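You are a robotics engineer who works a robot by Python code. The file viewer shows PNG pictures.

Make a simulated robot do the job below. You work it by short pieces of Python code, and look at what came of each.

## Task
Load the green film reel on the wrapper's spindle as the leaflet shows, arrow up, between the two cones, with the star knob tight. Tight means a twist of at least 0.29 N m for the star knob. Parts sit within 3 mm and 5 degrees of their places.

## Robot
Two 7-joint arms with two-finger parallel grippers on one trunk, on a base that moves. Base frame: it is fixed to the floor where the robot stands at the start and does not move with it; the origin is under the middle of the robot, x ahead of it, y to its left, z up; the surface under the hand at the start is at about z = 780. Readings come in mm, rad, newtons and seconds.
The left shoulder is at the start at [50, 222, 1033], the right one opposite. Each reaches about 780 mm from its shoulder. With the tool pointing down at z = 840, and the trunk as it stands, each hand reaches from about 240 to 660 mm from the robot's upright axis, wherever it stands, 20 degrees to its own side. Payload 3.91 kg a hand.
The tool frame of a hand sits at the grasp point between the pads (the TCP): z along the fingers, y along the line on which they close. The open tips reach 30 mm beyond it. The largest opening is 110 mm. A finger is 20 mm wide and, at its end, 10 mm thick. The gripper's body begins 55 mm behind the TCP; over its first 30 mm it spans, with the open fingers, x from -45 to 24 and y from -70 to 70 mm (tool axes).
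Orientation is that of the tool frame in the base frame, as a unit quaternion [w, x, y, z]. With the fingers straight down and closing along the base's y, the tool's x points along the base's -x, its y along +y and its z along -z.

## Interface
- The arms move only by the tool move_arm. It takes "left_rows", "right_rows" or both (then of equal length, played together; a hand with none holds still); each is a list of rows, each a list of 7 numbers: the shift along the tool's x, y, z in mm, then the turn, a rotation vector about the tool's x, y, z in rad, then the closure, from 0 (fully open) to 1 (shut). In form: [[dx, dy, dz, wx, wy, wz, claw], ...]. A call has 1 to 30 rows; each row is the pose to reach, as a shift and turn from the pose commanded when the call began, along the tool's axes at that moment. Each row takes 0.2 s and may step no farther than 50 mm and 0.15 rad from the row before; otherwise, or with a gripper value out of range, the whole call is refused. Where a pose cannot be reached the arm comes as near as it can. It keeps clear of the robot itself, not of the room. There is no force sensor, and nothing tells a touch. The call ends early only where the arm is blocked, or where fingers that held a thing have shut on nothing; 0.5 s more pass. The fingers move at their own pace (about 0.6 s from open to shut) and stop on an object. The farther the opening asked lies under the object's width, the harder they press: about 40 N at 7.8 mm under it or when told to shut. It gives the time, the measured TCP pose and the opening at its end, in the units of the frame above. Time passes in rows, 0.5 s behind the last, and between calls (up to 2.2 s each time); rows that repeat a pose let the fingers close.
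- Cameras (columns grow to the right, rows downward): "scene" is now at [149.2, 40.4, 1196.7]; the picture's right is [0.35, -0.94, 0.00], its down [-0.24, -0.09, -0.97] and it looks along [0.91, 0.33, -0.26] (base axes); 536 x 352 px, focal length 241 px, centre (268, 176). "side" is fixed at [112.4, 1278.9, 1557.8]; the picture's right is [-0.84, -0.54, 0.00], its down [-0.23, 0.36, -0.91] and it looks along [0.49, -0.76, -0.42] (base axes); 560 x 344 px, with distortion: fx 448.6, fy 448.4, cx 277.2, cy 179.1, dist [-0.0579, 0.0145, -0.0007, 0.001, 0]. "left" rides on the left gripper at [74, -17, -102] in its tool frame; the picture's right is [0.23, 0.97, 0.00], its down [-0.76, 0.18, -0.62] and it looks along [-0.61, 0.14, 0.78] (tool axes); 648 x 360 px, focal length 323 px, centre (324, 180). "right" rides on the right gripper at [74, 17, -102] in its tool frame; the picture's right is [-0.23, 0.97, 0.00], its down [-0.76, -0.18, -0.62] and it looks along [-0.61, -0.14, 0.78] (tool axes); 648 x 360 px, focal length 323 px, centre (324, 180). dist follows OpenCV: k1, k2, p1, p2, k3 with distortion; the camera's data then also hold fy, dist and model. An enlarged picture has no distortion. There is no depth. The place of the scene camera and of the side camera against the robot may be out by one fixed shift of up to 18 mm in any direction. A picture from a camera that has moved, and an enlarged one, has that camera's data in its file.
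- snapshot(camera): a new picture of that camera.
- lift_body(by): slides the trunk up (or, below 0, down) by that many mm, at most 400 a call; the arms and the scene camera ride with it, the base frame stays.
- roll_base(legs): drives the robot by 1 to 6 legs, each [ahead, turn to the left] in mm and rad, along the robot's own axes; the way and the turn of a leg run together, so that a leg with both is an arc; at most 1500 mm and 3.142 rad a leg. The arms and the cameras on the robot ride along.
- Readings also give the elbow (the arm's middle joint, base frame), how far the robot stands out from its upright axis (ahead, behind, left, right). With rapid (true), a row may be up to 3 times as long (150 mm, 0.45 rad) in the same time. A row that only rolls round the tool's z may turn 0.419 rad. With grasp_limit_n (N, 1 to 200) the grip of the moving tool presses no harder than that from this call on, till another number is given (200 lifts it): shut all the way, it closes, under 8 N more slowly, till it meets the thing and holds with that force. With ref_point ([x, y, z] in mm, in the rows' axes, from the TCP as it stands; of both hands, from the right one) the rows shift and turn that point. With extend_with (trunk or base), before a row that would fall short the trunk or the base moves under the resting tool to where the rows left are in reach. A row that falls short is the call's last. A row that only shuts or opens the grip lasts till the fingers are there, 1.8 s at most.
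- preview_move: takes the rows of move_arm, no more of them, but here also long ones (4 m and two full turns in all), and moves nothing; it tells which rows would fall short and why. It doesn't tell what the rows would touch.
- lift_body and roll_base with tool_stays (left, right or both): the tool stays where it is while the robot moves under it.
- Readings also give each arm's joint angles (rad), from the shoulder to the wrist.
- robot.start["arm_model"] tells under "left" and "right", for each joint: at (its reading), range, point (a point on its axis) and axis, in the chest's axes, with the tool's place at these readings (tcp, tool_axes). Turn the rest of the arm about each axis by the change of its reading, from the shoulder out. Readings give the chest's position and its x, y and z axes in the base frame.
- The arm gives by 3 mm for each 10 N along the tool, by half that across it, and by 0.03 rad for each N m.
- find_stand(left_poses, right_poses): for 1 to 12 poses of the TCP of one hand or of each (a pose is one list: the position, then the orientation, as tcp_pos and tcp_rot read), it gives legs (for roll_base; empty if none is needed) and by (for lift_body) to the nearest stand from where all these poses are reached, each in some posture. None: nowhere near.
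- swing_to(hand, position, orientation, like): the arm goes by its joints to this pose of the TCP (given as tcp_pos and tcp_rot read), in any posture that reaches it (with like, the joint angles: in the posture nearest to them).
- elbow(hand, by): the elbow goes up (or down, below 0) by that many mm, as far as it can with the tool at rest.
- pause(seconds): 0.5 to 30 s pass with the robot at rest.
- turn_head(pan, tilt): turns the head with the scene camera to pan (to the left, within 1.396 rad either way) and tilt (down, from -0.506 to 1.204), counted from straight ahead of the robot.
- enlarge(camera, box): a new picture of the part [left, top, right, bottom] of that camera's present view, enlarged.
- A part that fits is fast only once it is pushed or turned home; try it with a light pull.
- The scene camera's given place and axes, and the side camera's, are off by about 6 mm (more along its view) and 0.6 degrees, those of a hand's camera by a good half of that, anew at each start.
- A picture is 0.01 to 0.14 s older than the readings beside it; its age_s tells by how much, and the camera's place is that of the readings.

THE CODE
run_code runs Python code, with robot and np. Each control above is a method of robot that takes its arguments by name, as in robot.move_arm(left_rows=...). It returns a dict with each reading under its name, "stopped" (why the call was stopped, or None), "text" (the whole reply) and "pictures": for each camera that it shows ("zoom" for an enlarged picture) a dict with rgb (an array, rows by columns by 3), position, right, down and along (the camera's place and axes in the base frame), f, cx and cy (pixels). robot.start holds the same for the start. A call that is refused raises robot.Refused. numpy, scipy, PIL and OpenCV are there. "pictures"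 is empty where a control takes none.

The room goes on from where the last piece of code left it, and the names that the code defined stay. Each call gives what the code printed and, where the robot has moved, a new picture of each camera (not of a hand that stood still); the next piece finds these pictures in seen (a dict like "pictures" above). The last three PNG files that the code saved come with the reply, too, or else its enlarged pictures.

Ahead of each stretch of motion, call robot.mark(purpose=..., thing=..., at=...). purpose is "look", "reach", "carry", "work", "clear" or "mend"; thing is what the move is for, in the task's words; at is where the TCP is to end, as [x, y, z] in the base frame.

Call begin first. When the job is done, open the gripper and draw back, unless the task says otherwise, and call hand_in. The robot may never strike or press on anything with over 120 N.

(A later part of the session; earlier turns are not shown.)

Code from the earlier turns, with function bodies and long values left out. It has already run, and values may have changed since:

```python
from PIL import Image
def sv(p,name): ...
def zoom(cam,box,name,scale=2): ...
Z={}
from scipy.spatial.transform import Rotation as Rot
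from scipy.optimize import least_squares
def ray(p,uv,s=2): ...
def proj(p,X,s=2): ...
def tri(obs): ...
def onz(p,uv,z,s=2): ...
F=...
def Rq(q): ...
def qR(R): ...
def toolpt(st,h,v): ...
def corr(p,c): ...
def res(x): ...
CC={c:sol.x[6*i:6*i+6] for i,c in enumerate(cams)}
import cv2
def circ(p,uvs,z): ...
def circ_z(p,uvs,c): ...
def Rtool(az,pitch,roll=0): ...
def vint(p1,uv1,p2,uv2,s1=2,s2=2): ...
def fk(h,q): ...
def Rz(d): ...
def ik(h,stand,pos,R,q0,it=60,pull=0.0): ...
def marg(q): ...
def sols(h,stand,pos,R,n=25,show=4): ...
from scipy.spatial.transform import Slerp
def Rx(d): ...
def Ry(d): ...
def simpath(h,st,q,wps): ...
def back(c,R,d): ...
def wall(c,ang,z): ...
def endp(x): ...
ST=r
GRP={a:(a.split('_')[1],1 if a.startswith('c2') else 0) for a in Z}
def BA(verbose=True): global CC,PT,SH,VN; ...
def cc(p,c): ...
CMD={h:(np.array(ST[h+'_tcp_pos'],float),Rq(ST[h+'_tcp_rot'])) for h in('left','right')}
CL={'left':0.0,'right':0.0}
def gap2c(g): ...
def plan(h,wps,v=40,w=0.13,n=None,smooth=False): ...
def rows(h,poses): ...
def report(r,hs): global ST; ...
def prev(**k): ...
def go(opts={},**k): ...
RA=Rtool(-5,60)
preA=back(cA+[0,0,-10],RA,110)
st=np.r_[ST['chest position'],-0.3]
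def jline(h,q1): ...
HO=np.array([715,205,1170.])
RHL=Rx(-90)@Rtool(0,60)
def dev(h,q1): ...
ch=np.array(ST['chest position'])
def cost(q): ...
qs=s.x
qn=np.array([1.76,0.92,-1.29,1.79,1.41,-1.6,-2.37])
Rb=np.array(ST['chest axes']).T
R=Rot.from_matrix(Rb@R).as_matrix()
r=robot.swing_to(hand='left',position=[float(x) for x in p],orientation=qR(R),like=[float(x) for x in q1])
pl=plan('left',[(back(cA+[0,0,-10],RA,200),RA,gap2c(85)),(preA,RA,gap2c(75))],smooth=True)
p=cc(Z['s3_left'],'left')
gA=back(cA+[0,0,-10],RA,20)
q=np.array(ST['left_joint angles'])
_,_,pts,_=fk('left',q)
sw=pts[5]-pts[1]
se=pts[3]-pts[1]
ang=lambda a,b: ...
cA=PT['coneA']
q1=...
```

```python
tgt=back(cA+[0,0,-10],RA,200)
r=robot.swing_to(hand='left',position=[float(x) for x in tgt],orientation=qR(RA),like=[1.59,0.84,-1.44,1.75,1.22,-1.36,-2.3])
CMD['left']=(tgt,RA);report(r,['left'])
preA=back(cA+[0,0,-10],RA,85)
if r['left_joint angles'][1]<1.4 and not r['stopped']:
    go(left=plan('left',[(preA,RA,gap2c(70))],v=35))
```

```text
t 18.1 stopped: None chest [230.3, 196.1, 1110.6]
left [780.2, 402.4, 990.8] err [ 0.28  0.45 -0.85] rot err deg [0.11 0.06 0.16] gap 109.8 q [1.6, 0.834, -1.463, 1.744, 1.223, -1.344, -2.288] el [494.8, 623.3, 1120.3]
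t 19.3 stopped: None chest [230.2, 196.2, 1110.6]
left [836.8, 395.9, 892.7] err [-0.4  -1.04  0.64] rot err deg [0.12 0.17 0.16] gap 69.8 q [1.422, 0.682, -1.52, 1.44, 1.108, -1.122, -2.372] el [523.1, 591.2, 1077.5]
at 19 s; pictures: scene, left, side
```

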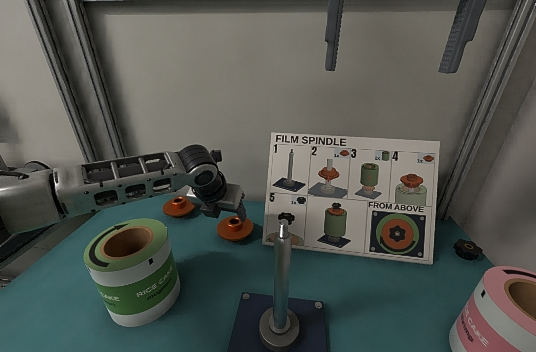

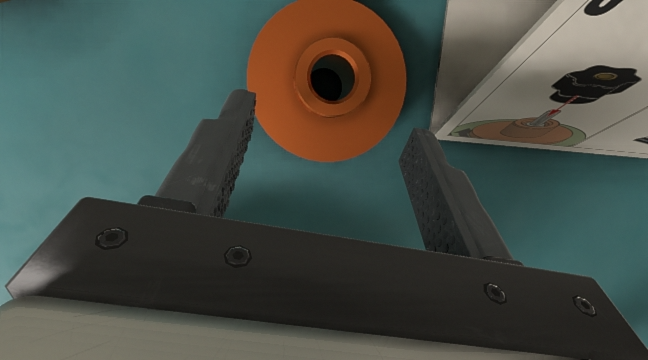

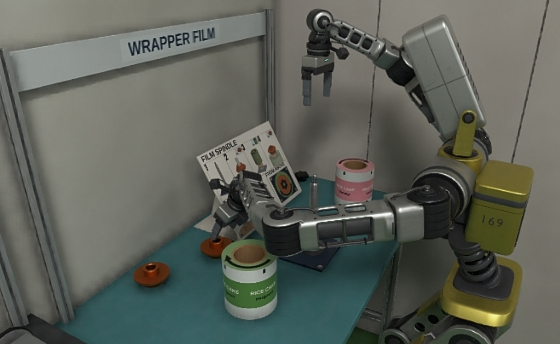

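```python
CONE=[(0,21.3),(0,15),(-20,22),(-20,50),(-26,50),(-48,31),(-2,13)]  # (along u from hub top, radius)
def ring(c,u,h,r,n=48):
    u=np.array(u,float)/np.linalg.norm(u);a=np.cross(u,[0.3,0.5,0.81]);a/=np.linalg.norm(a);b=np.cross(u,a)
    t=np.linspace(0,2*np.pi,n,endpoint=False)
    return np.array(c)+h*u+r*(np.outer(np.cos(t),a)+np.outer(np.sin(t),b))
def overlay(p,sets,name):
    im=cv2.resize(p['rgb'],None,fx=2,fy=2,interpolation=cv2.INTER_CUBIC).copy()
    for X in sets:
        for u,v in proj(p,np.atleast_2d(X)): cv2.circle(im,(int(u*8-4),int(v*8-4)),10,(0,255,255),-1,cv2.LINE_AA,3)
    Image.fromarray(im).save(name)
def fing(h):
    g=ST[h+'_finger_gap']/2
    return np.array([toolpt(ST,h,[x,y,30]) for x in(-10,10) for y in(-g,g)])
Z['a4_left']=zoom("left",[200,0,450,175],'a.png');GRP['a4_left']=('left',3)
p=cc(Z['a4_left'],'left')
overlay(p,[ring(cA,[0,0,1],h,r) for h,r in CONE[:4]]+[fing('left')],'a.png')
def orange_edge(p):
    hsv=cv2.cvtColor(cv2.resize(p['rgb'],None,fx=2,fy=2,interpolation=cv2.INTER_CUBIC),cv2.COLOR_RGB2LAB)
    m=(hsv[...,1]>137).astype(np.uint8)
    cs,_=cv2.findContours(m,cv2.RETR_EXTERNAL,cv2.CHAIN_APPROX_NONE);c=max(cs,key=cv2.contourArea)[:,0,:]+0.5
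    return c[(c[:,0]>3)&(c[:,1]>3)&(c[:,0]<m.shape[1]-3)&(c[:,1]<m.shape[0]-3)]
E=orange_edge(p)[::8]
for zz in(806,808,810):
    Q=np.array([onz(p,uv,zz)[:2] for uv in E]);s=least_squares(lambda x:np.linalg.norm(Q-x[:2],axis=1)-x[2],np.r_[Q.mean(0),50],loss='cauchy',f_scale=0.3);print(zz,s.x)
```

```text
806 [882.67 393.81  50.39]
808 [882.38 394.04  49.91]
810 [882.09 394.26  49.42]
at 19 s; pictures: a.png
```

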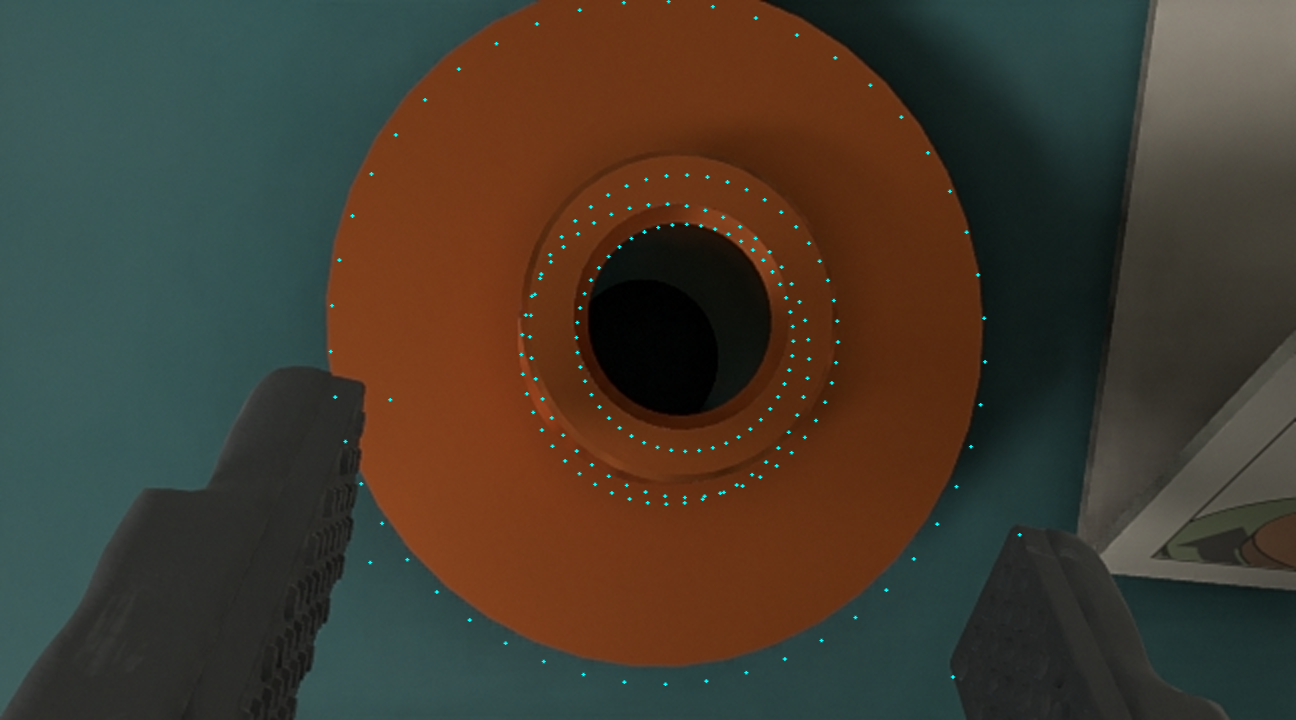

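```python
def camR(p):
    R=np.stack([p['right'],p['down'],p['along']],1);U,_,Vt=np.linalg.svd(R);return U@Vt
MOUNT={}
for h,sg in(('left',1),('right',-1)):
    al=np.array([-0.609,0.141*sg,0.7805]);al/=np.linalg.norm(al);rt=np.cross(al,[0,0,1]);rt/=np.linalg.norm(rt)
    MOUNT[h]=(np.array([74,-17*sg,-102.]),np.stack([rt,np.cross(al,rt),al],1))
def tcp_cam(h,p):
    R=camR(p)@MOUNT[h][1].T;return np.array(p['position'])-R@MOUNT[h][0],R
for a,h in [('sp_left','left'),('sp_right','right'),('c2_left','left'),('c2_right','right'),('s3_left','left'),('a4_left','left')]:
    t,R=tcp_cam(h,Z[a]);print(a,t,np.round(qR(R),4).tolist())
print(CMD['left'][0],np.round(qR(CMD['left'][1]),4).tolist(),ST['left_tcp_pos'],ST['left_tcp_rot'])
def tp(h,a,v):
    t,R=tcp_cam(h,Z[a]);return t+R@np.array(v,float)
g=56.1;L_=lambda v:tp('left','sp_left',v);R_=lambda v:tp('right','sp_right',v)
K=[('fl_scene',(272,637),L_([10,g,30])),('fl_scene',(376,634),L_([-10,g,30])),('fl_scene',(780,642),L_([10,-g,30])),
('fr_scene',(117,611),R_([10,g,30])),('fr_scene',(853,635),R_([-10,-g,30])),('fr_scene',(924,659),R_([10,-g,30])),
('f_side',(726,202),L_([-10,-g,30])),('f_side',(785,210),L_([10,-g,30])),
('re_left',(1046,36),L_([10,g,30])),('re_left',(943,220),L_([-10,g,30])),('sp_left',(337,195),L_([-10,-g,30])),('c2_left',(261,311),tp('left','c2_left',[10,-g,30])),
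('sp_right',(564,291),R_([10,g,30])),('sp_right',(564,440),R_([-10,g,30])),('kn_right',(35,204),R_([10,-g,30])),('kn_right',(117,355),R_([-10,-g,30])),
('a4_left',(365,381),tp('left','a4_left',[10,-36.1,30])),('a4_left',(1013,524),tp('left','a4_left',[10,36.1,30])),('a4_left',(948,665),tp('left','a4_left',[-10,36.1,30]))]
F['coneA']+=[('a4_left',(681,316))]
BA()
```

```text
sp_left [ 381.95  279.46 1218.24] [0.0005, -0.0015, 1.0, -0.0008]
sp_right [ 462.18  -61.89 1175.37] [0.0, 0.0007, 1.0, 0.0011]
c2_left [ 613.52  472.3  1294.91] [0.0008, 0.0018, 1.0, -0.0002]
c2_right [ 690.03  131.92 1252.72] [-0.0012, 0.0035, 1.0, 0.0001]
s3_left [ 582.38  457.98 1156.16] [0.1169, 0.9444, -0.0614, 0.3012]
a4_left [838.85 397.6  892.86] [0.0103, 0.9652, -0.0405, 0.2582]
[837.2  396.94 892.06] [0.0113, 0.965, -0.0421, 0.2586] [836.8, 395.9, 892.7] [0.01, 0.965, -0.041, 0.257]
scene [4.93 0.35 3.56] [ 0.77  0.54 -0.06]
side [ 5.18 -8.23  5.34] [0.15 0.32 0.3 ]
left [-4.34 -0.72  2.99] [-0.19  0.07 -0.05]
right [2.18 0.58 1.03] [-0.23  0.07  0.26]
shift [-0.75 -7.21 -0.6 ] cost 26.023250241946617 258 1.681466618769986
FL [694.29 309.8  790.79] [0.54 0.48 0.94]
FR [703.4  161.98 790.88] [0.63 0.54 0.94]
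NL [576.41 302.56 790.89] [0.49 0.49 0.9 ]
NR [585.56 154.58 790.9 ] [0.55 0.49 0.9 ]
tip [ 639.87  232.42 1038.98] [0.5  0.45 0.62]
coneA [882.73 393.82 825.94] [0.57 0.47 1.27]
coneB [949.07 597.4  825.95] [0.94 0.76 1.3 ]
gtip [711.17 554.45 928.25] [0.68 0.61 0.99]
gti [613.74 515.4  928.21] [0.55 0.55 0.86]
gto [605.73 514.3  928.27] [0.62 0.62 0.87]
at 19 s; pictures: none, as the robot has not moved
```

```python
gA=np.array([873.7,393.9,840.])
pl=plan('left',[(gA+[-6,0.5,14],RA,gap2c(70))],v=25)+[(gA,RA,gap2c(70)),(gA,RA,1.0)]
r=go(left=pl)
```

```text
t 21.1 stopped: None chest [230.3, 196.1, 1110.5]
left [873.5, 393.7, 840.6] err [-0.2 -0.2  0.6] rot err deg [0.12 0.17 0.16] gap 43.4 q [1.339, 0.546, -1.527, 1.169, 1.101, -0.993, -2.477] el [541.1, 553.4, 1051.8]
at 21 s; pictures: scene, left, side
```

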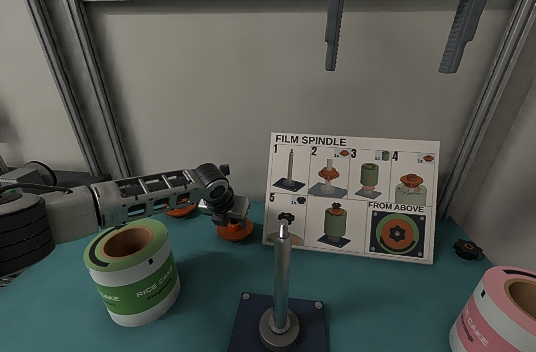

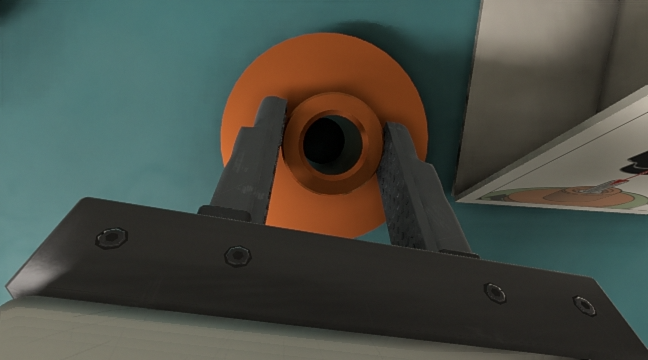

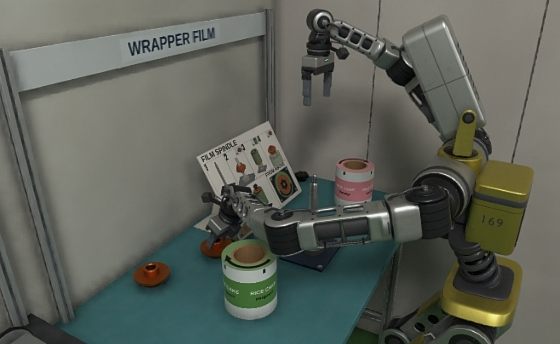

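```python
st=np.r_[ST['chest position'],-0.3]
HO=np.array([715,205,1170.]);ya=15
RHR=Rz(ya)@Rx(90)@Rtool(0,25);RHL=Rz(ya)@Rx(-90)@Rtool(0,60);uH=Rz(ya)@[0,1,0]
pR=back(HO,RHR,12)
q2,e,el,w=ik('right',st,pR,RHR,[1.53,0.66,-1.17,2.2,0.5,-1.,-0.4],pull=0.1);print(q2,e,dev('right',q2));jline('right',q2)
cone_in_L=RA.T@(np.array([881.7,393.2,804])-gA);print(cone_in_L)
pL=HO-RHL@cone_in_L
q=simpath('left',st,ST['left_joint angles'],[('g',gA,RA),('up',gA+[-40,0,130],RA),('pre',pL+50*uH,RHL),('ho',pL,RHL)])
RS=Rtool(45,25)
q=simpath('right',st,q2,[('ho',pR,RHR),('top',back([640,232,1075],RS,12),RS),('bot',back([640,232,836],RS,12),RS)])
```

```text
[ 1.35  0.64 -1.1   2.19  0.38 -0.87 -0.5 ] 0.00011310724993138838 (np.float64(158.77234649157418), np.float64(0.0))
0.0 [ 691.  132. 1253.] [ 0.  0. -1.] el [ 500.  -39. 1311.]
0.12 [ 695.  207. 1214.] [-0.04  0.37 -0.93] el [ 520.  -59. 1283.]
0.25 [ 679.  271. 1208.] [-0.13  0.69 -0.71] el [ 536.  -79. 1252.]
0.38 [ 662.  310. 1228.] [-0.17  0.91 -0.38] el [ 547.  -98. 1220.]
0.5 [ 659.  320. 1257.] [-0.09  0.99 -0.04] el [ 553. -118. 1187.]
0.62 [ 672.  306. 1274.] [0.1  0.97 0.21] el [ 553. -137. 1154.]
0.75 [ 693.  277. 1267.] [0.35 0.89 0.3 ] el [ 548. -155. 1121.]
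0.88 [ 708.  239. 1230.] [0.6  0.77 0.22] el [ 538. -173. 1091.]
1.0 [ 706.  197. 1170.] [ 0.77  0.64 -0.  ] el [ 524. -191. 1063.]
[-11.05   0.    35.19]
g        [ 1.3   0.55 -1.46  1.18  1.06 -1.02 -2.49] m 0.51 e 0 el [ 537.  555. 1042.] wr [ 779.  402. 1004.]
up       [ 1.53  0.69 -1.43  1.49  1.18 -1.28 -2.41] m 0.53 e 0 el [ 524.  592. 1103.] wr [ 739.  402. 1134.]
pre      [ 1.09  0.98 -0.77  2.3   0.8  -0.63 -0.85] m 0.21 e 0 el [ 446.  657. 1041.] wr [ 551.  420. 1170.]
ho       [ 1.16  0.78 -0.86  2.24  0.64 -0.74 -0.78] m 0.22 e 0 el [ 491.  616. 1033.] wr [ 564.  372. 1170.]
ho       [ 1.28  0.61 -1.02  2.19  0.4  -0.9  -0.58] m 0.33 e 0 el [ 525. -183. 1046.] wr [ 560.   75. 1170.]
top      [ 1.73  0.62 -1.52  2.32  0.73 -0.99 -1.9 ] m 0.19 e 0 el [ 528. -185. 1152.] wr [ 511.  103. 1160.]
bot      [ 0.99  0.61 -1.69  2.1  -0.15 -0.8  -1.84] m 0.17 e 0 el [ 491. -182.  969.] wr [511. 103. 921.]
at 21 s; pictures: none, as the robot has not moved
```

```python
fl=lambda v:[float(x) for x in v]
robot.mark(purpose="reach",thing="lower cone (right hand comes to take it by the flange, to turn it over)",at=fl(pR))
r=robot.swing_to(hand='right',position=fl(pR),orientation=qR(RHR),like=fl(q2))
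CMD['right']=(pR,RHR);report(r,['right'])
plA=plan('left',[(gA+[-3,0,35],RA,1),(gA+[-45,-5,150],RA,1),(pL+55*uH,RHL,1)],smooth=True)
print(len(plA));prev(left=plA+[(pL+25*uH,RHL,1),(pL,RHL,1)])
```

```text
t 25.2 stopped: None chest [230.3, 196.1, 1110.3]
right [705.0, 197.2, 1168.8] err [-0.81 -0.09 -1.2 ] rot err deg [ 0.11  0.04 -0.12] gap 109.9 q [1.876, 0.717, -1.676, 2.183, 0.185, -0.747, 0.08] el [503.8, -206.2, 1179.3]
17
every row is in reach
at 25 s; pictures: scene, right, side
```

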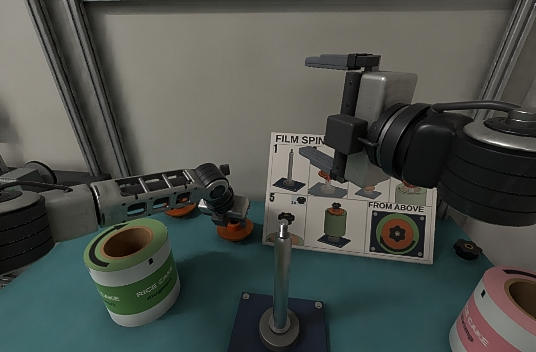

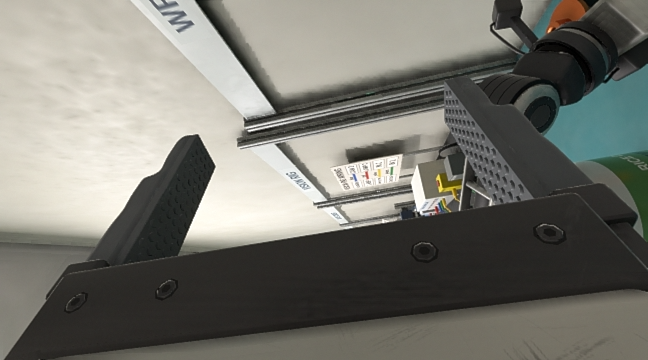

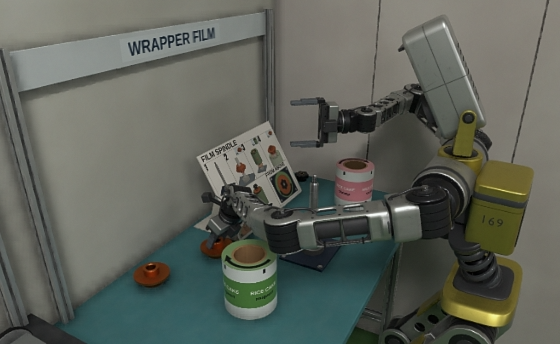

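```python
robot.mark(purpose="carry",thing="lower cone, turned over by way of the right hand",at=fl(pL))
r=go(left=plA)
def fused(h,p):
    t,R=tcp_cam(h,p);return (t+np.array(ST[h+'_tcp_pos'])+CMD[h][0])/3,R
def hc(p,h):
    t,R=fused(h,p);q=dict(p);q['position']=t+R@MOUNT[h][0];return corr(q,CC[h])
CONE2=[(23,21.3),(23,15),(3,22),(3,50),(-3,50),(-25,31),(-25,15)]  # from flange centre, along u (to the hub)
c0=HO+55*uH
zr=zoom("right",[150,0,520,230],'a.png');overlay(hc(zr,'right'),[ring(c0,uH,h,r_) for h,r_ in CONE2[4:]]+[fing('right')],'a.png')
zs=zoom("scene",[200,30,400,190],'b.png');overlay(cc(zs,'scene'),[ring(c0,uH,h,r_) for h,r_ in CONE2[3:6]]+[fing('right')],'b.png')
```

```text
t 26.9 stopped: stopped in row 7 (left hand): the held thing left the tool; the commanded pose is now the measured one chest [230.1, 196.3, 1110.4]
left [802.8, 370.7, 1021.2] err [ 119.11   79.88 -148.8 ] rot err deg [ 74.52   6.49 -13.09] gap 0.0 q [1.566, 0.799, -1.349, 1.641, 1.339, -1.22, -2.248] el [502.3, 617.4, 1113.7]
clock: 26.9
left_tcp_pos: [802.8, 370.7, 1021.2]
left_tcp_rot: [0.135, 0.952, 0.015, 0.273]
left_finger_gap: 0.0
left_joint angles: [1.566, 0.799, -1.349, 1.641, 1.339, -1.22, -2.248]
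left_elbow: [502.3, 617.4, 1113.7]
right_tcp_pos: [704.5, 197.5, 1168.8]
right_tcp_rot: [0.641, -0.641, 0.299, -0.299]
right_finger_gap: 109.9
right_joint angles: [1.874, 0.717, -1.677, 2.183, 0.183, -0.747, 0.079]
right_elbow: [503.8, -206.2, 1179.3]
left joints allow a turn about the tool's z of: [0.698, -6.283]
trunk travel left (down, up): [-352.0, 130.0]
robot x, y, heading: [230.5, 196.8, -0.009]
stands out: [600.0, 293.0, 490.0, 464.0]
chest position: [230.1, 196.3, 1110.4]
chest axes: [[1.0, -0.005, 0.0002], [0.005, 1.0, -0.0002], [-0.0002, 0.0002, 1.0]]
head pan, tilt: [0.202, 0.499]
stopped in row 7 (left hand): the held thing left the tool; the commanded pose is now the measured one
at 27 s; pictures: scene, left, side, a.png, b.png
```

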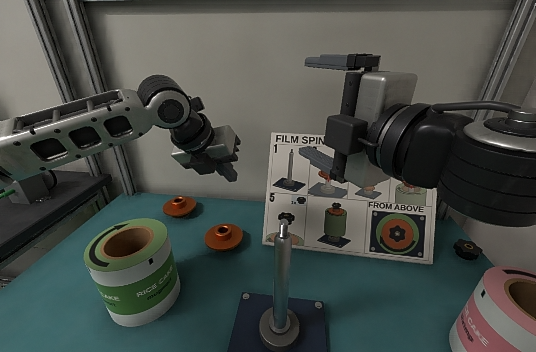

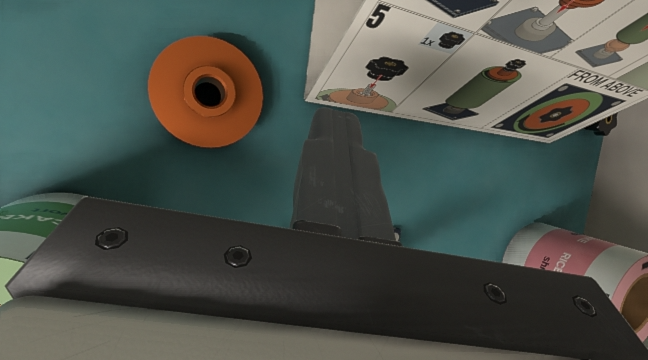

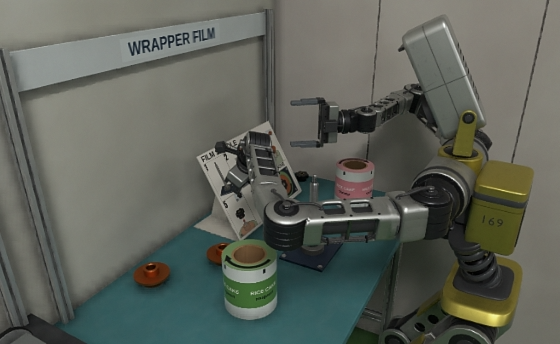

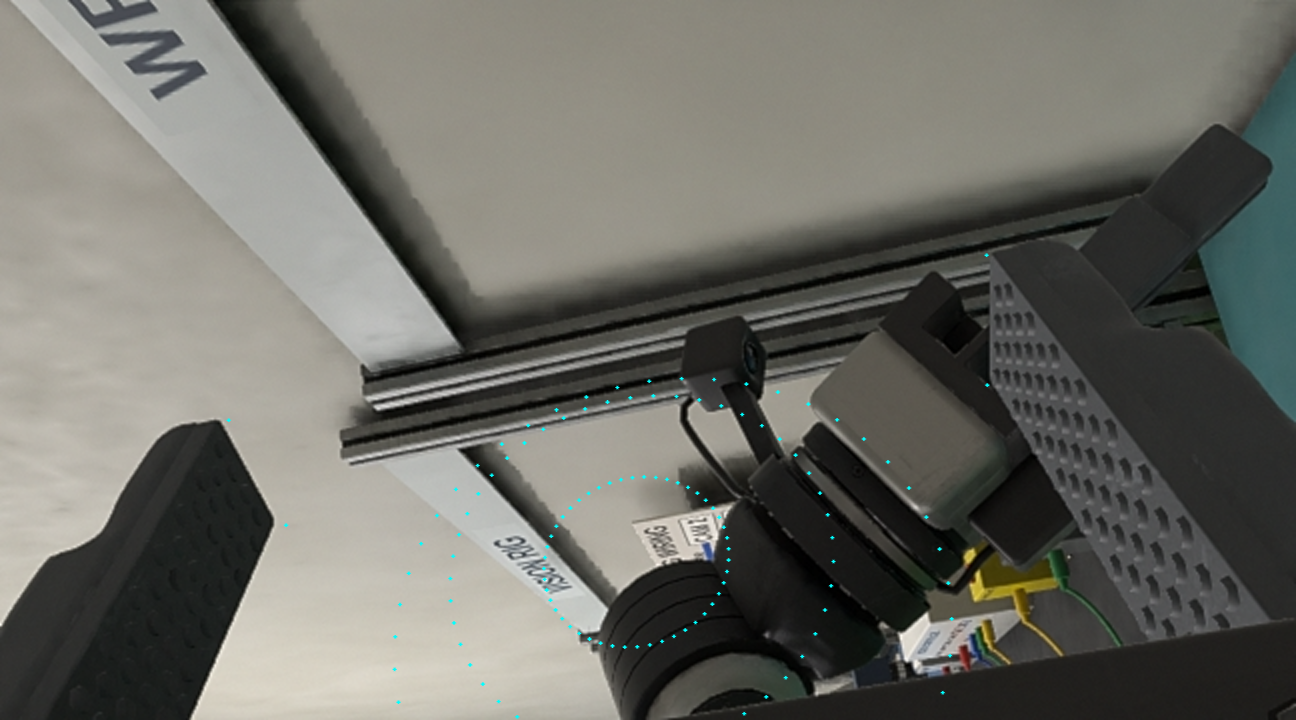

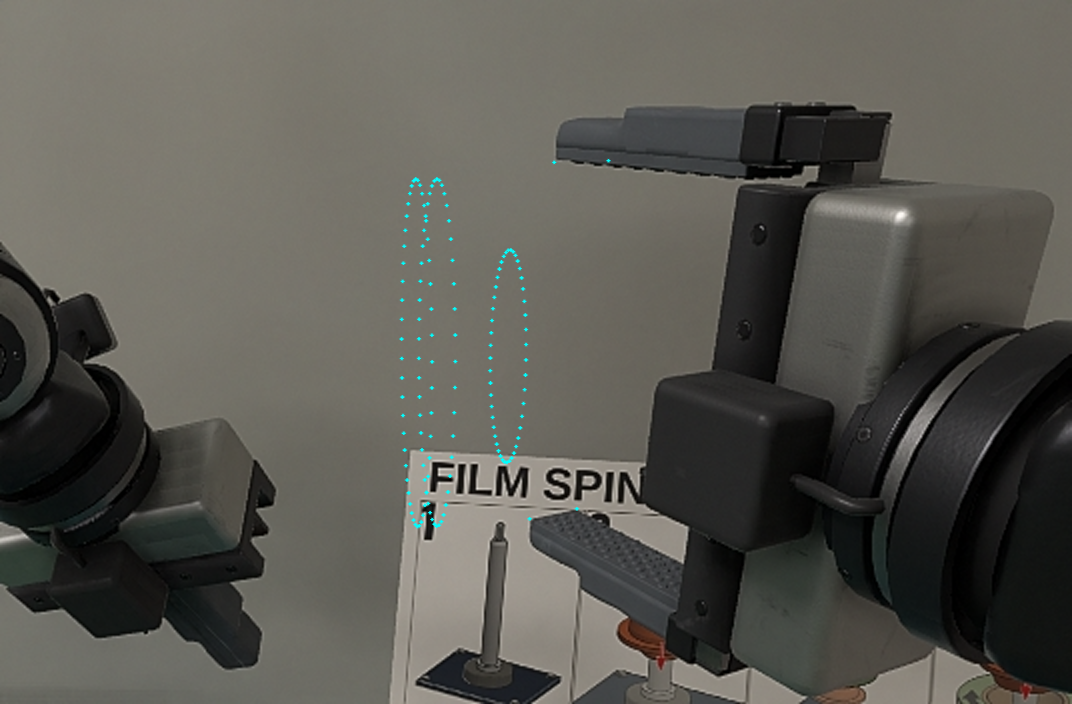

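```python
zl=zoom("left",[90,20,330,160],'a.png')
t_,R_=tcp_cam('left',zl);print(t_,ST['left_tcp_pos'])
CMD['left']=((t_+np.array(ST['left_tcp_pos']))/2,R_);CL['left']=1.0
p=hc(zl,'left')
def flange_on_table(p,zs=(805,807,809)):
    E=orange_edge(p)[::8]
    for zz in zs:
        Q=np.array([onz(p,uv,zz)[:2] for uv in E]);s=least_squares(lambda x:np.linalg.norm(Q-x[:2],axis=1)-x[2],np.r_[Q.mean(0),50],loss='cauchy',f_scale=0.3);print(zz,s.x)
        if zz==zs[1]: out=s.x
    return out
c=flange_on_table(p)
cA=np.array([c[0],c[1],827])
overlay(p,[ring(cA,[0,0,1],h,r) for h,r in CONE[:4]]+[fing('left')],'a.png')
zs=zoom("scene",[190,210,260,260],'b.png');overlay(cc(zs,'scene'),[ring(cA,[0,0,1],h,r) for h,r in CONE[:6]],'b.png')
zs=zoom("side",[190,228,250,272],'c.png');overlay(cc(zs,'side'),[ring(cA,[0,0,1],h,r) for h,r in CONE[:6]],'c.png')
```

```text
[ 805.9   371.82 1021.51] [802.8, 370.7, 1021.2]
805 [841.97 410.23  50.14]
807 [841.8  410.31  49.83]
809 [841.63 410.39  49.53]
at 27 s; pictures: a.png, b.png, c.png
```

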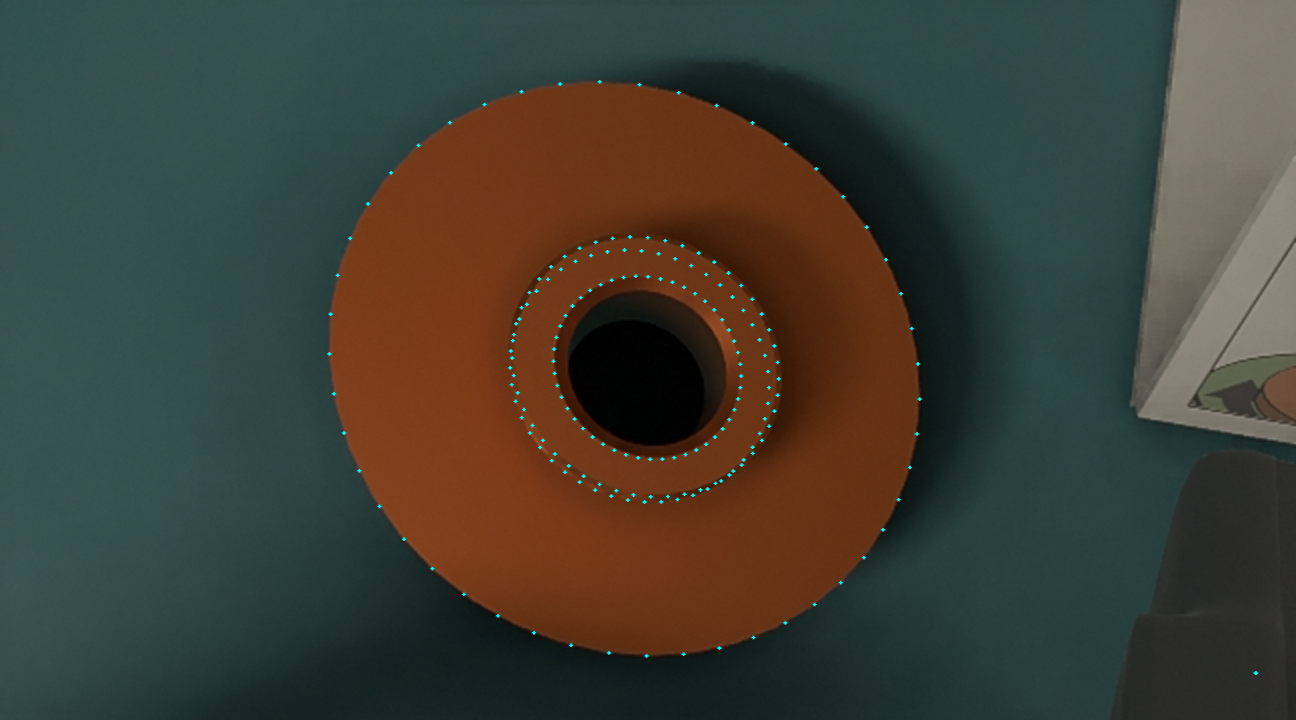

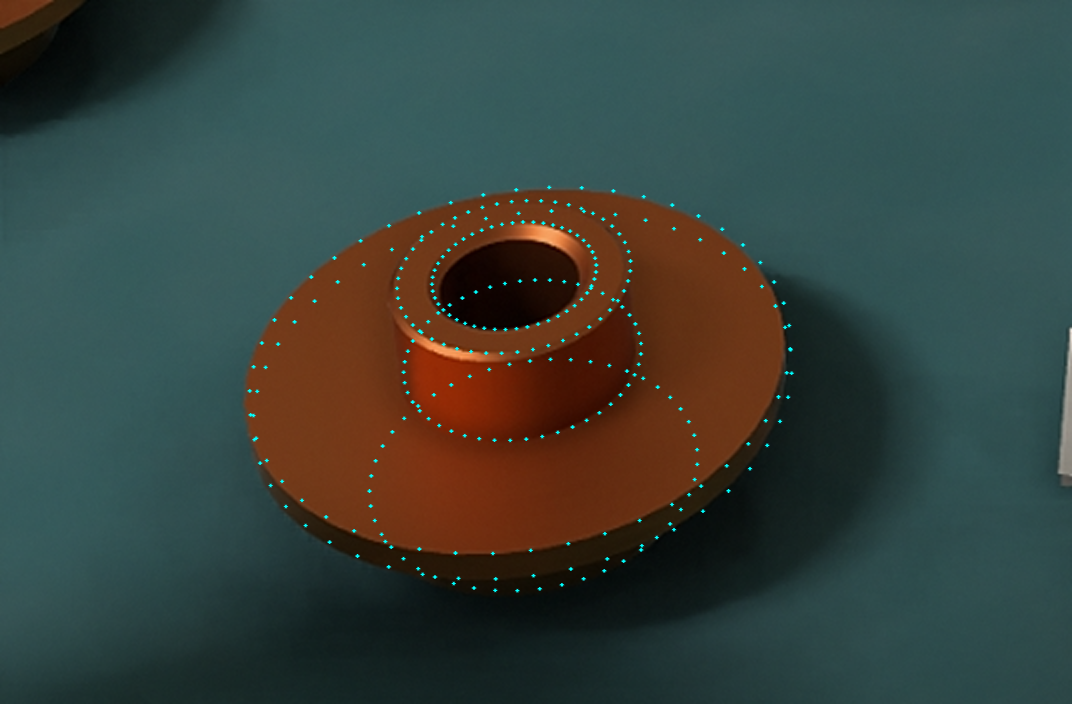

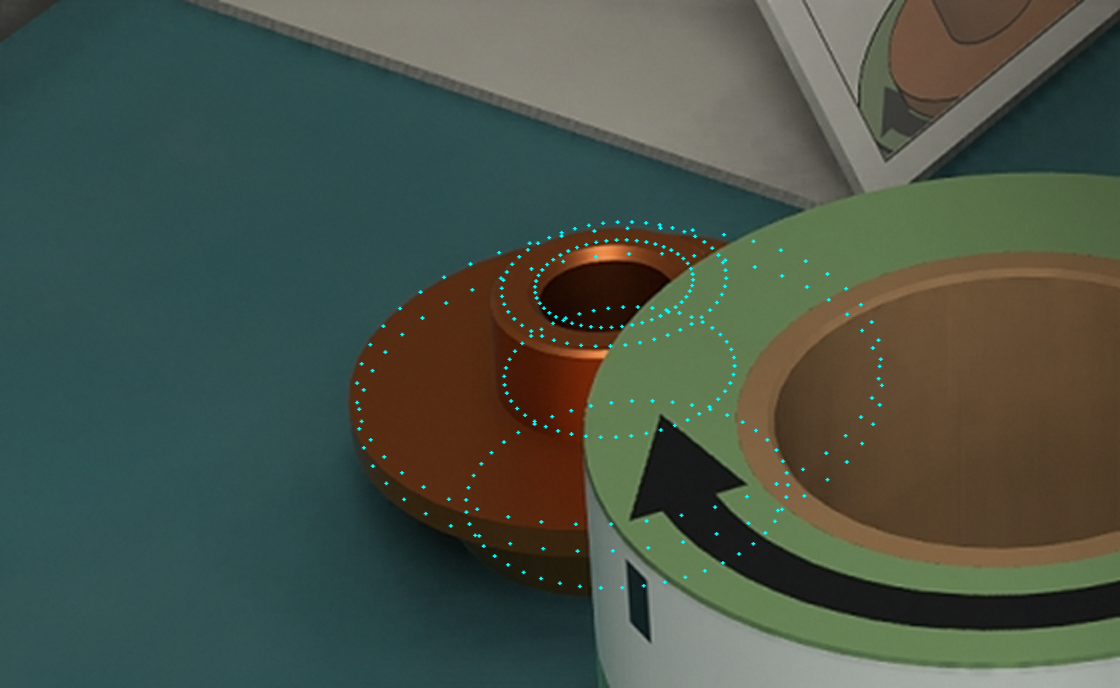

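```python
RA=Rtool(0,90)
gA=np.array([842.2,410.6,838.])
robot.mark(purpose="mend",thing="lower cone (slipped; grip it anew by the hub)",at=fl(gA))
pl=plan('left',[(gA+[-4,-4,75],RA,gap2c(66)),(gA+[0,0,30],RA,gap2c(66))],v=35,smooth=True)
prev(left=pl+[(gA,RA,gap2c(66))])
r=go(left=pl)
zl=zoom("left",[200,30,460,230],'a.png');print(tcp_cam('left',zl)[0]-CMD['left'][0]);p=hc(zl,'left');c=flange_on_table(p)
cA=np.array([c[0],c[1],827]);overlay(p,[ring(cA,[0,0,1],h,r) for h,r in CONE[:4]]+[fing('left')],'a.png')
```

```text
every row is in reach
t 28.7 stopped: None chest [230.2, 196.1, 1110.4]
left [841.9, 411.2, 868.4] err [-0.3  0.6  0.4] rot err deg [-0.11  0.11 -0.11] gap 65.9 q [1.447, 0.335, -1.478, 0.696, 1.457, -1.517, -2.782] el [564.6, 497.4, 1076.8]
[0.57 2.34 0.64]
805 [840.48 410.93  50.71]
807 [841.39 411.19  50.09]
809 [842.29 411.45  49.46]
at 29 s; pictures: scene, left, side, a.png
```

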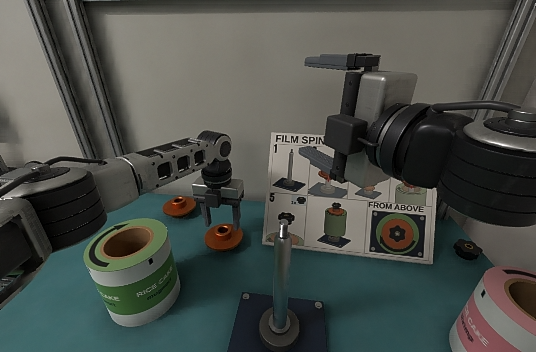

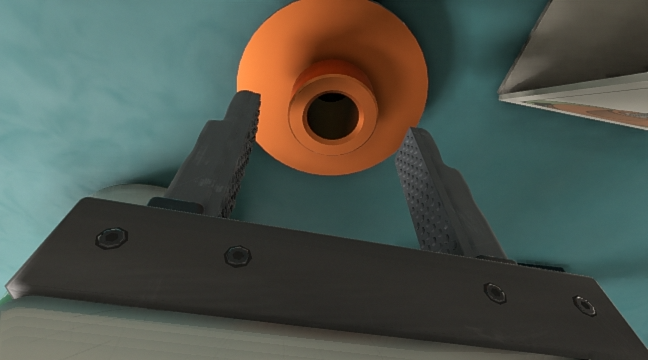

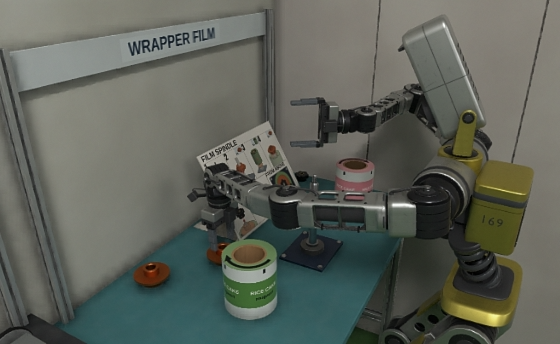

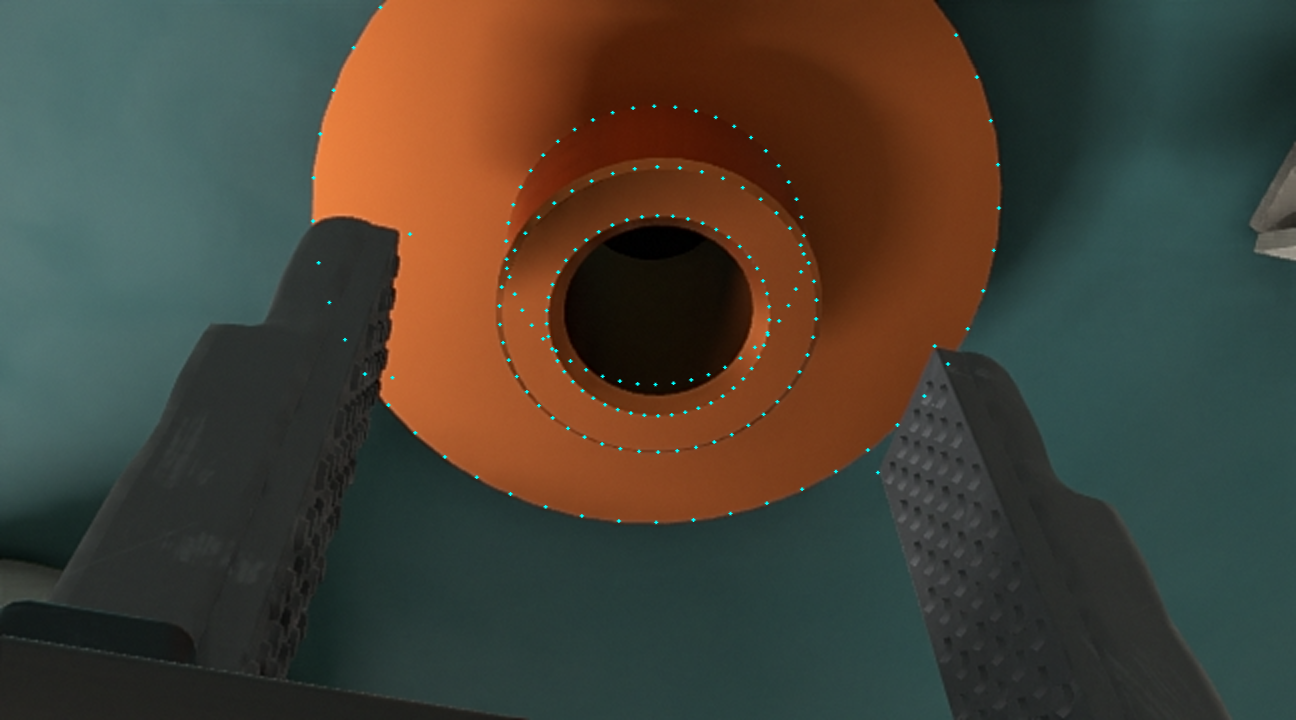

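```python
gA=np.array([841.7,410.4,837.9])
c66=gap2c(66)
r=go(left=[(gA+[0,0,12],RA,c66),(gA,RA,c66),(gA,RA,1.0)])
z1=zoom("left",[200,30,460,230],'a.png')
def inhand(p,h):
    q=dict(p);q['position']=MOUNT[h][0];q['right'],q['down'],q['along']=MOUNT[h][1].T;return corr(q,CC[h])
def fit_disc(p,E,c0,u0,rad):
    a=np.cross(u0,[0.3,0.5,0.81]);a/=np.linalg.norm(a);b=np.cross(u0,a)
    O=np.array(p['position']);D=np.array([ray(p,uv)[1] for uv in E])
    def un(x): u=np.array(u0)+a*x[3]+b*x[4];return u/np.linalg.norm(u)
    def f(x):
        u=un(x);t=((x[:3]-O)@u)/(D@u);return np.linalg.norm(O+D*t[:,None]-x[:3],axis=1)-rad
    s=least_squares(f,np.r_[c0,0,0],loss='cauchy',f_scale=0.5,x_scale=[1,1,1,.02,.02])
    s=least_squares(f,s.x,loss='cauchy',f_scale=0.15,x_scale=[1,1,1,.02,.02]);return s.x[:3],un(s.x),np.mean(np.abs(s.fun)<0.3)
p=inhand(z1,'left');print(fit_disc(p,orange_edge(p)[::5],[0,0,31],[0,0,-1.],50))
r=go(left=[(gA+[0,0,4],RA,1),(gA+[0,0,12],RA,1)])
z2=zoom("left",[200,30,460,230],'b.png')
p=inhand(z2,'left');print(fit_disc(p,orange_edge(p)[::5],[0,0,31],[0,0,-1.],50))
zs=zoom("scene",[190,200,260,255],'c.png')
```

```text
t 30.4 stopped: None chest [230.3, 196.1, 1110.4]
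left [841.2, 411.6, 838.9] err [-0.5  1.2  1. ] rot err deg [ 0.    0.   -0.23] gap 42.6 q [1.396, 0.323, -1.477, 0.672, 1.438, -1.464, -2.793] el [565.4, 491.6, 1062.2]
(array([ 0.24, -0.07, 32.15]), array([ 0.01,  0.  , -1.  ]), np.float64(0.5311871227364185))
t 31.3 stopped: None chest [230.7, 196.2, 1110.6]
left [840.3, 411.0, 849.4] err [-1.4  0.6 -0.5] rot err deg [ 0.    0.   -0.23] gap 42.6 q [1.428, 0.335, -1.517, 0.698, 1.478, -1.471, -2.777] el [565.7, 496.0, 1072.4]
(array([ 0.21, -0.06, 32.18]), array([ 0.01,  0.  , -1.  ]), np.float64(0.5210420841683366))
at 31 s; pictures: scene, left, side, a.png, b.png, c.png
```

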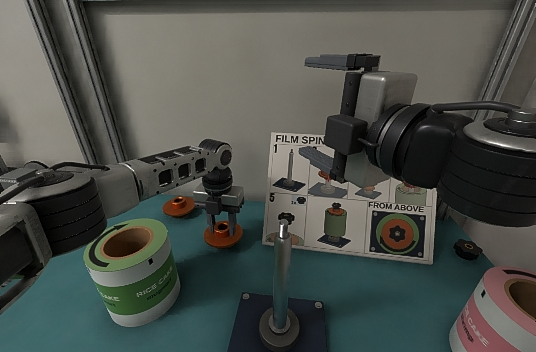

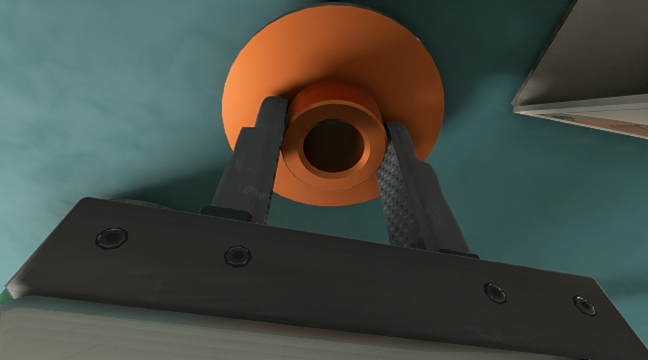

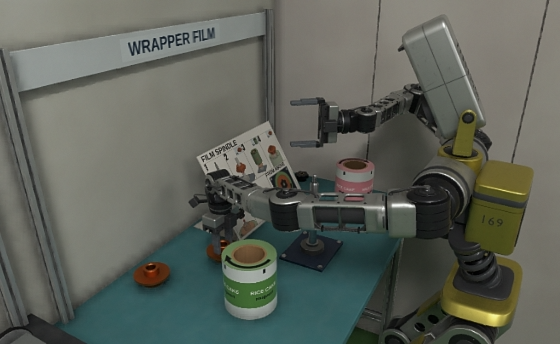

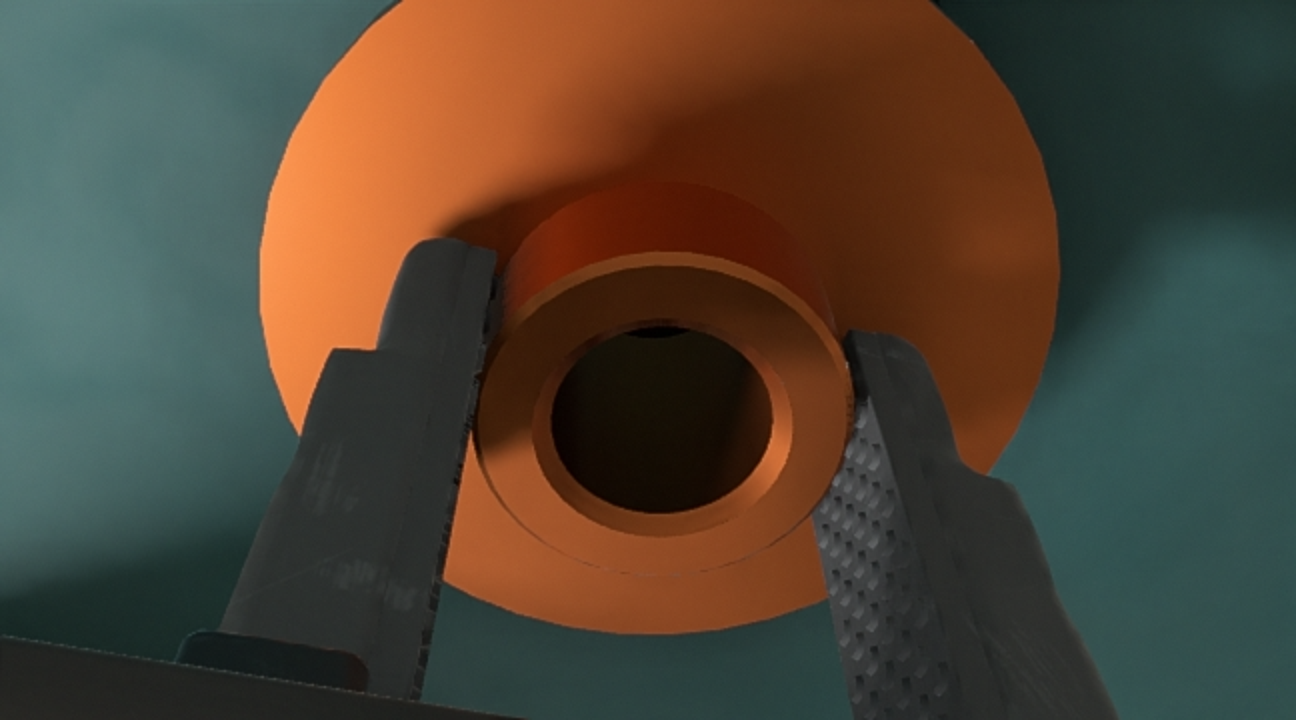

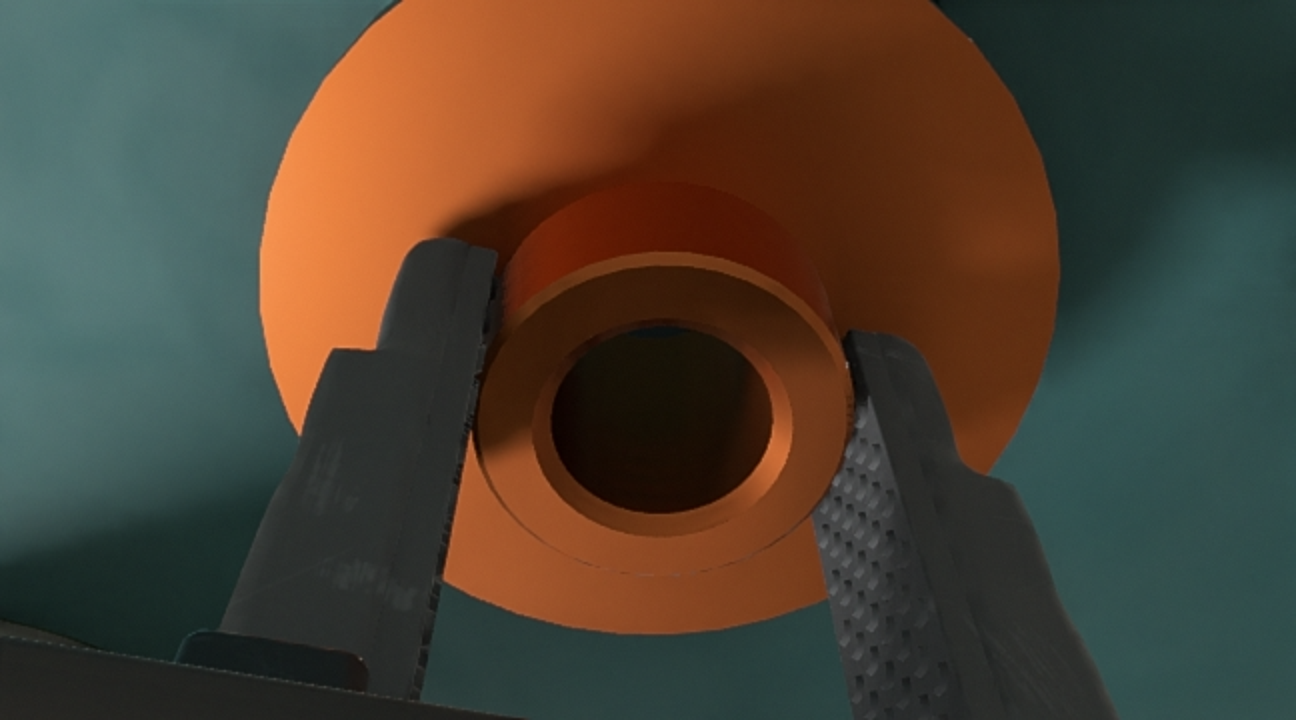

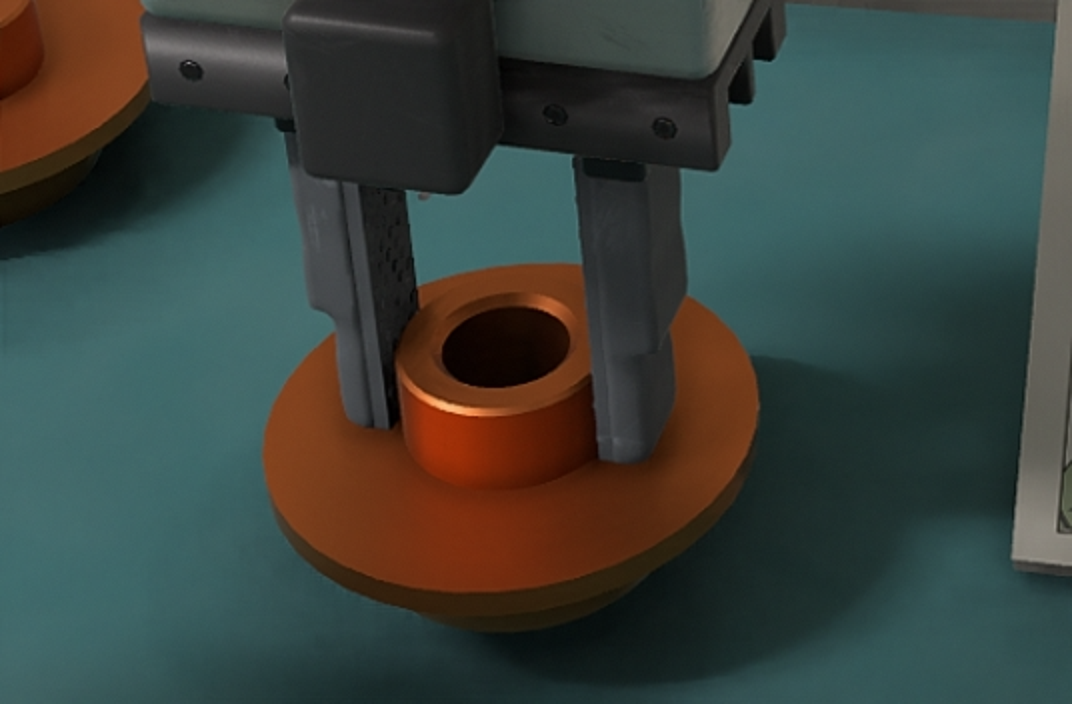

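```python
def plan(h,wps,v=35,w=0.12,n=None,smooth=True,ease=True):
    pts=[(CMD[h][0],CMD[h][1],CL[h])]+[(np.array(p,float),R,c) for p,R,c in wps]
    d=[max(np.linalg.norm(b[0]-a[0])/v,Rot.from_matrix(a[1].T@b[1]).magnitude()/w,1e-3) for a,b in zip(pts,pts[1:])]
    T=np.r_[0,np.cumsum(d)]
    if n is None: n=max(1,int(np.ceil(T[-1]+(1.7 if ease and T[-1]>2.3 else 0))))
    wt=np.ones(n)
    if ease and n>=4: wt[[0,-1]]=0.4;wt[[1,-2]]=0.75
    ts=np.r_[0,np.cumsum(wt)]/wt.sum()*T[-1]
    sl=Slerp(T,Rot.from_matrix([p[1] for p in pts]))
    Pp=np.stack([np.interp(ts,T,[p[0][i] for p in pts]) for i in range(3)],1)
    if smooth and n>4: Pp[2:-2]=0.25*Pp[1:-3]+0.5*Pp[2:-2]+0.25*Pp[3:-1]
    return [(Pp[i],sl(min(t,T[-1])).as_matrix(),float(np.interp(t,T,[p[2] for p in pts]))) for i,t in enumerate(ts)][1:]
RHL=Rz(ya)@Rx(-90)@Rtool(0,90)
pL=HO-RHL@np.array([0.2,0,35.])
plA=plan('left',[(gA+[-35,0,120],RA,1),(pL+45*uH,RHL,1)],v=30,w=0.11)
print(len(plA));t=robot.preview_move(left_rows=rows('left',plA+[(pL+25*uH,RHL,1),(pL,RHL,1)]))['text'];print(t)
if 'every row' in t:
    robot.mark(purpose="carry",thing="lower cone, turned over by way of the right hand",at=fl(pL))
    r=go(left=plA)
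    c0=HO+45*uH
    zr=zoom("right",[150,0,520,230],'a.png');overlay(hc(zr,'right'),[ring(c0,uH,h,r_) for h,r_ in CONE2[4:]]+[fing('right')],'a.png')
    zs=zoom("scene",[200,30,400,190],'b.png');overlay(cc(zs,'scene'),[ring(c0,uH,h,r_) for h,r_ in CONE2[3:6]]+[fing('right')],'b.png')
    z2=zoom("left",[200,30,460,230],'c.png');p=inhand(z2,'left');print(fit_disc(p,orange_edge(p)[::5],[0,0,31],[0,0,-1.],50))
```

```text
20
every row is in reach
t 35.7 stopped: None chest [230.6, 196.2, 1110.4]
left [694.6, 282.5, 1172.6] err [0.5  0.28 2.6 ] rot err deg [ 0.08  0.01 -0.38] gap 42.6 q [1.143, 0.935, -0.81, 1.899, 2.299, -0.646, -2.309] el [461.5, 648.0, 1044.6]
(array([-0.89,  1.92, 33.63]), array([ 0.01,  0.04, -1.  ]), np.float64(0.27856025039123633))
at 36 s; pictures: scene, left, side, a.png, b.png, c.png
```

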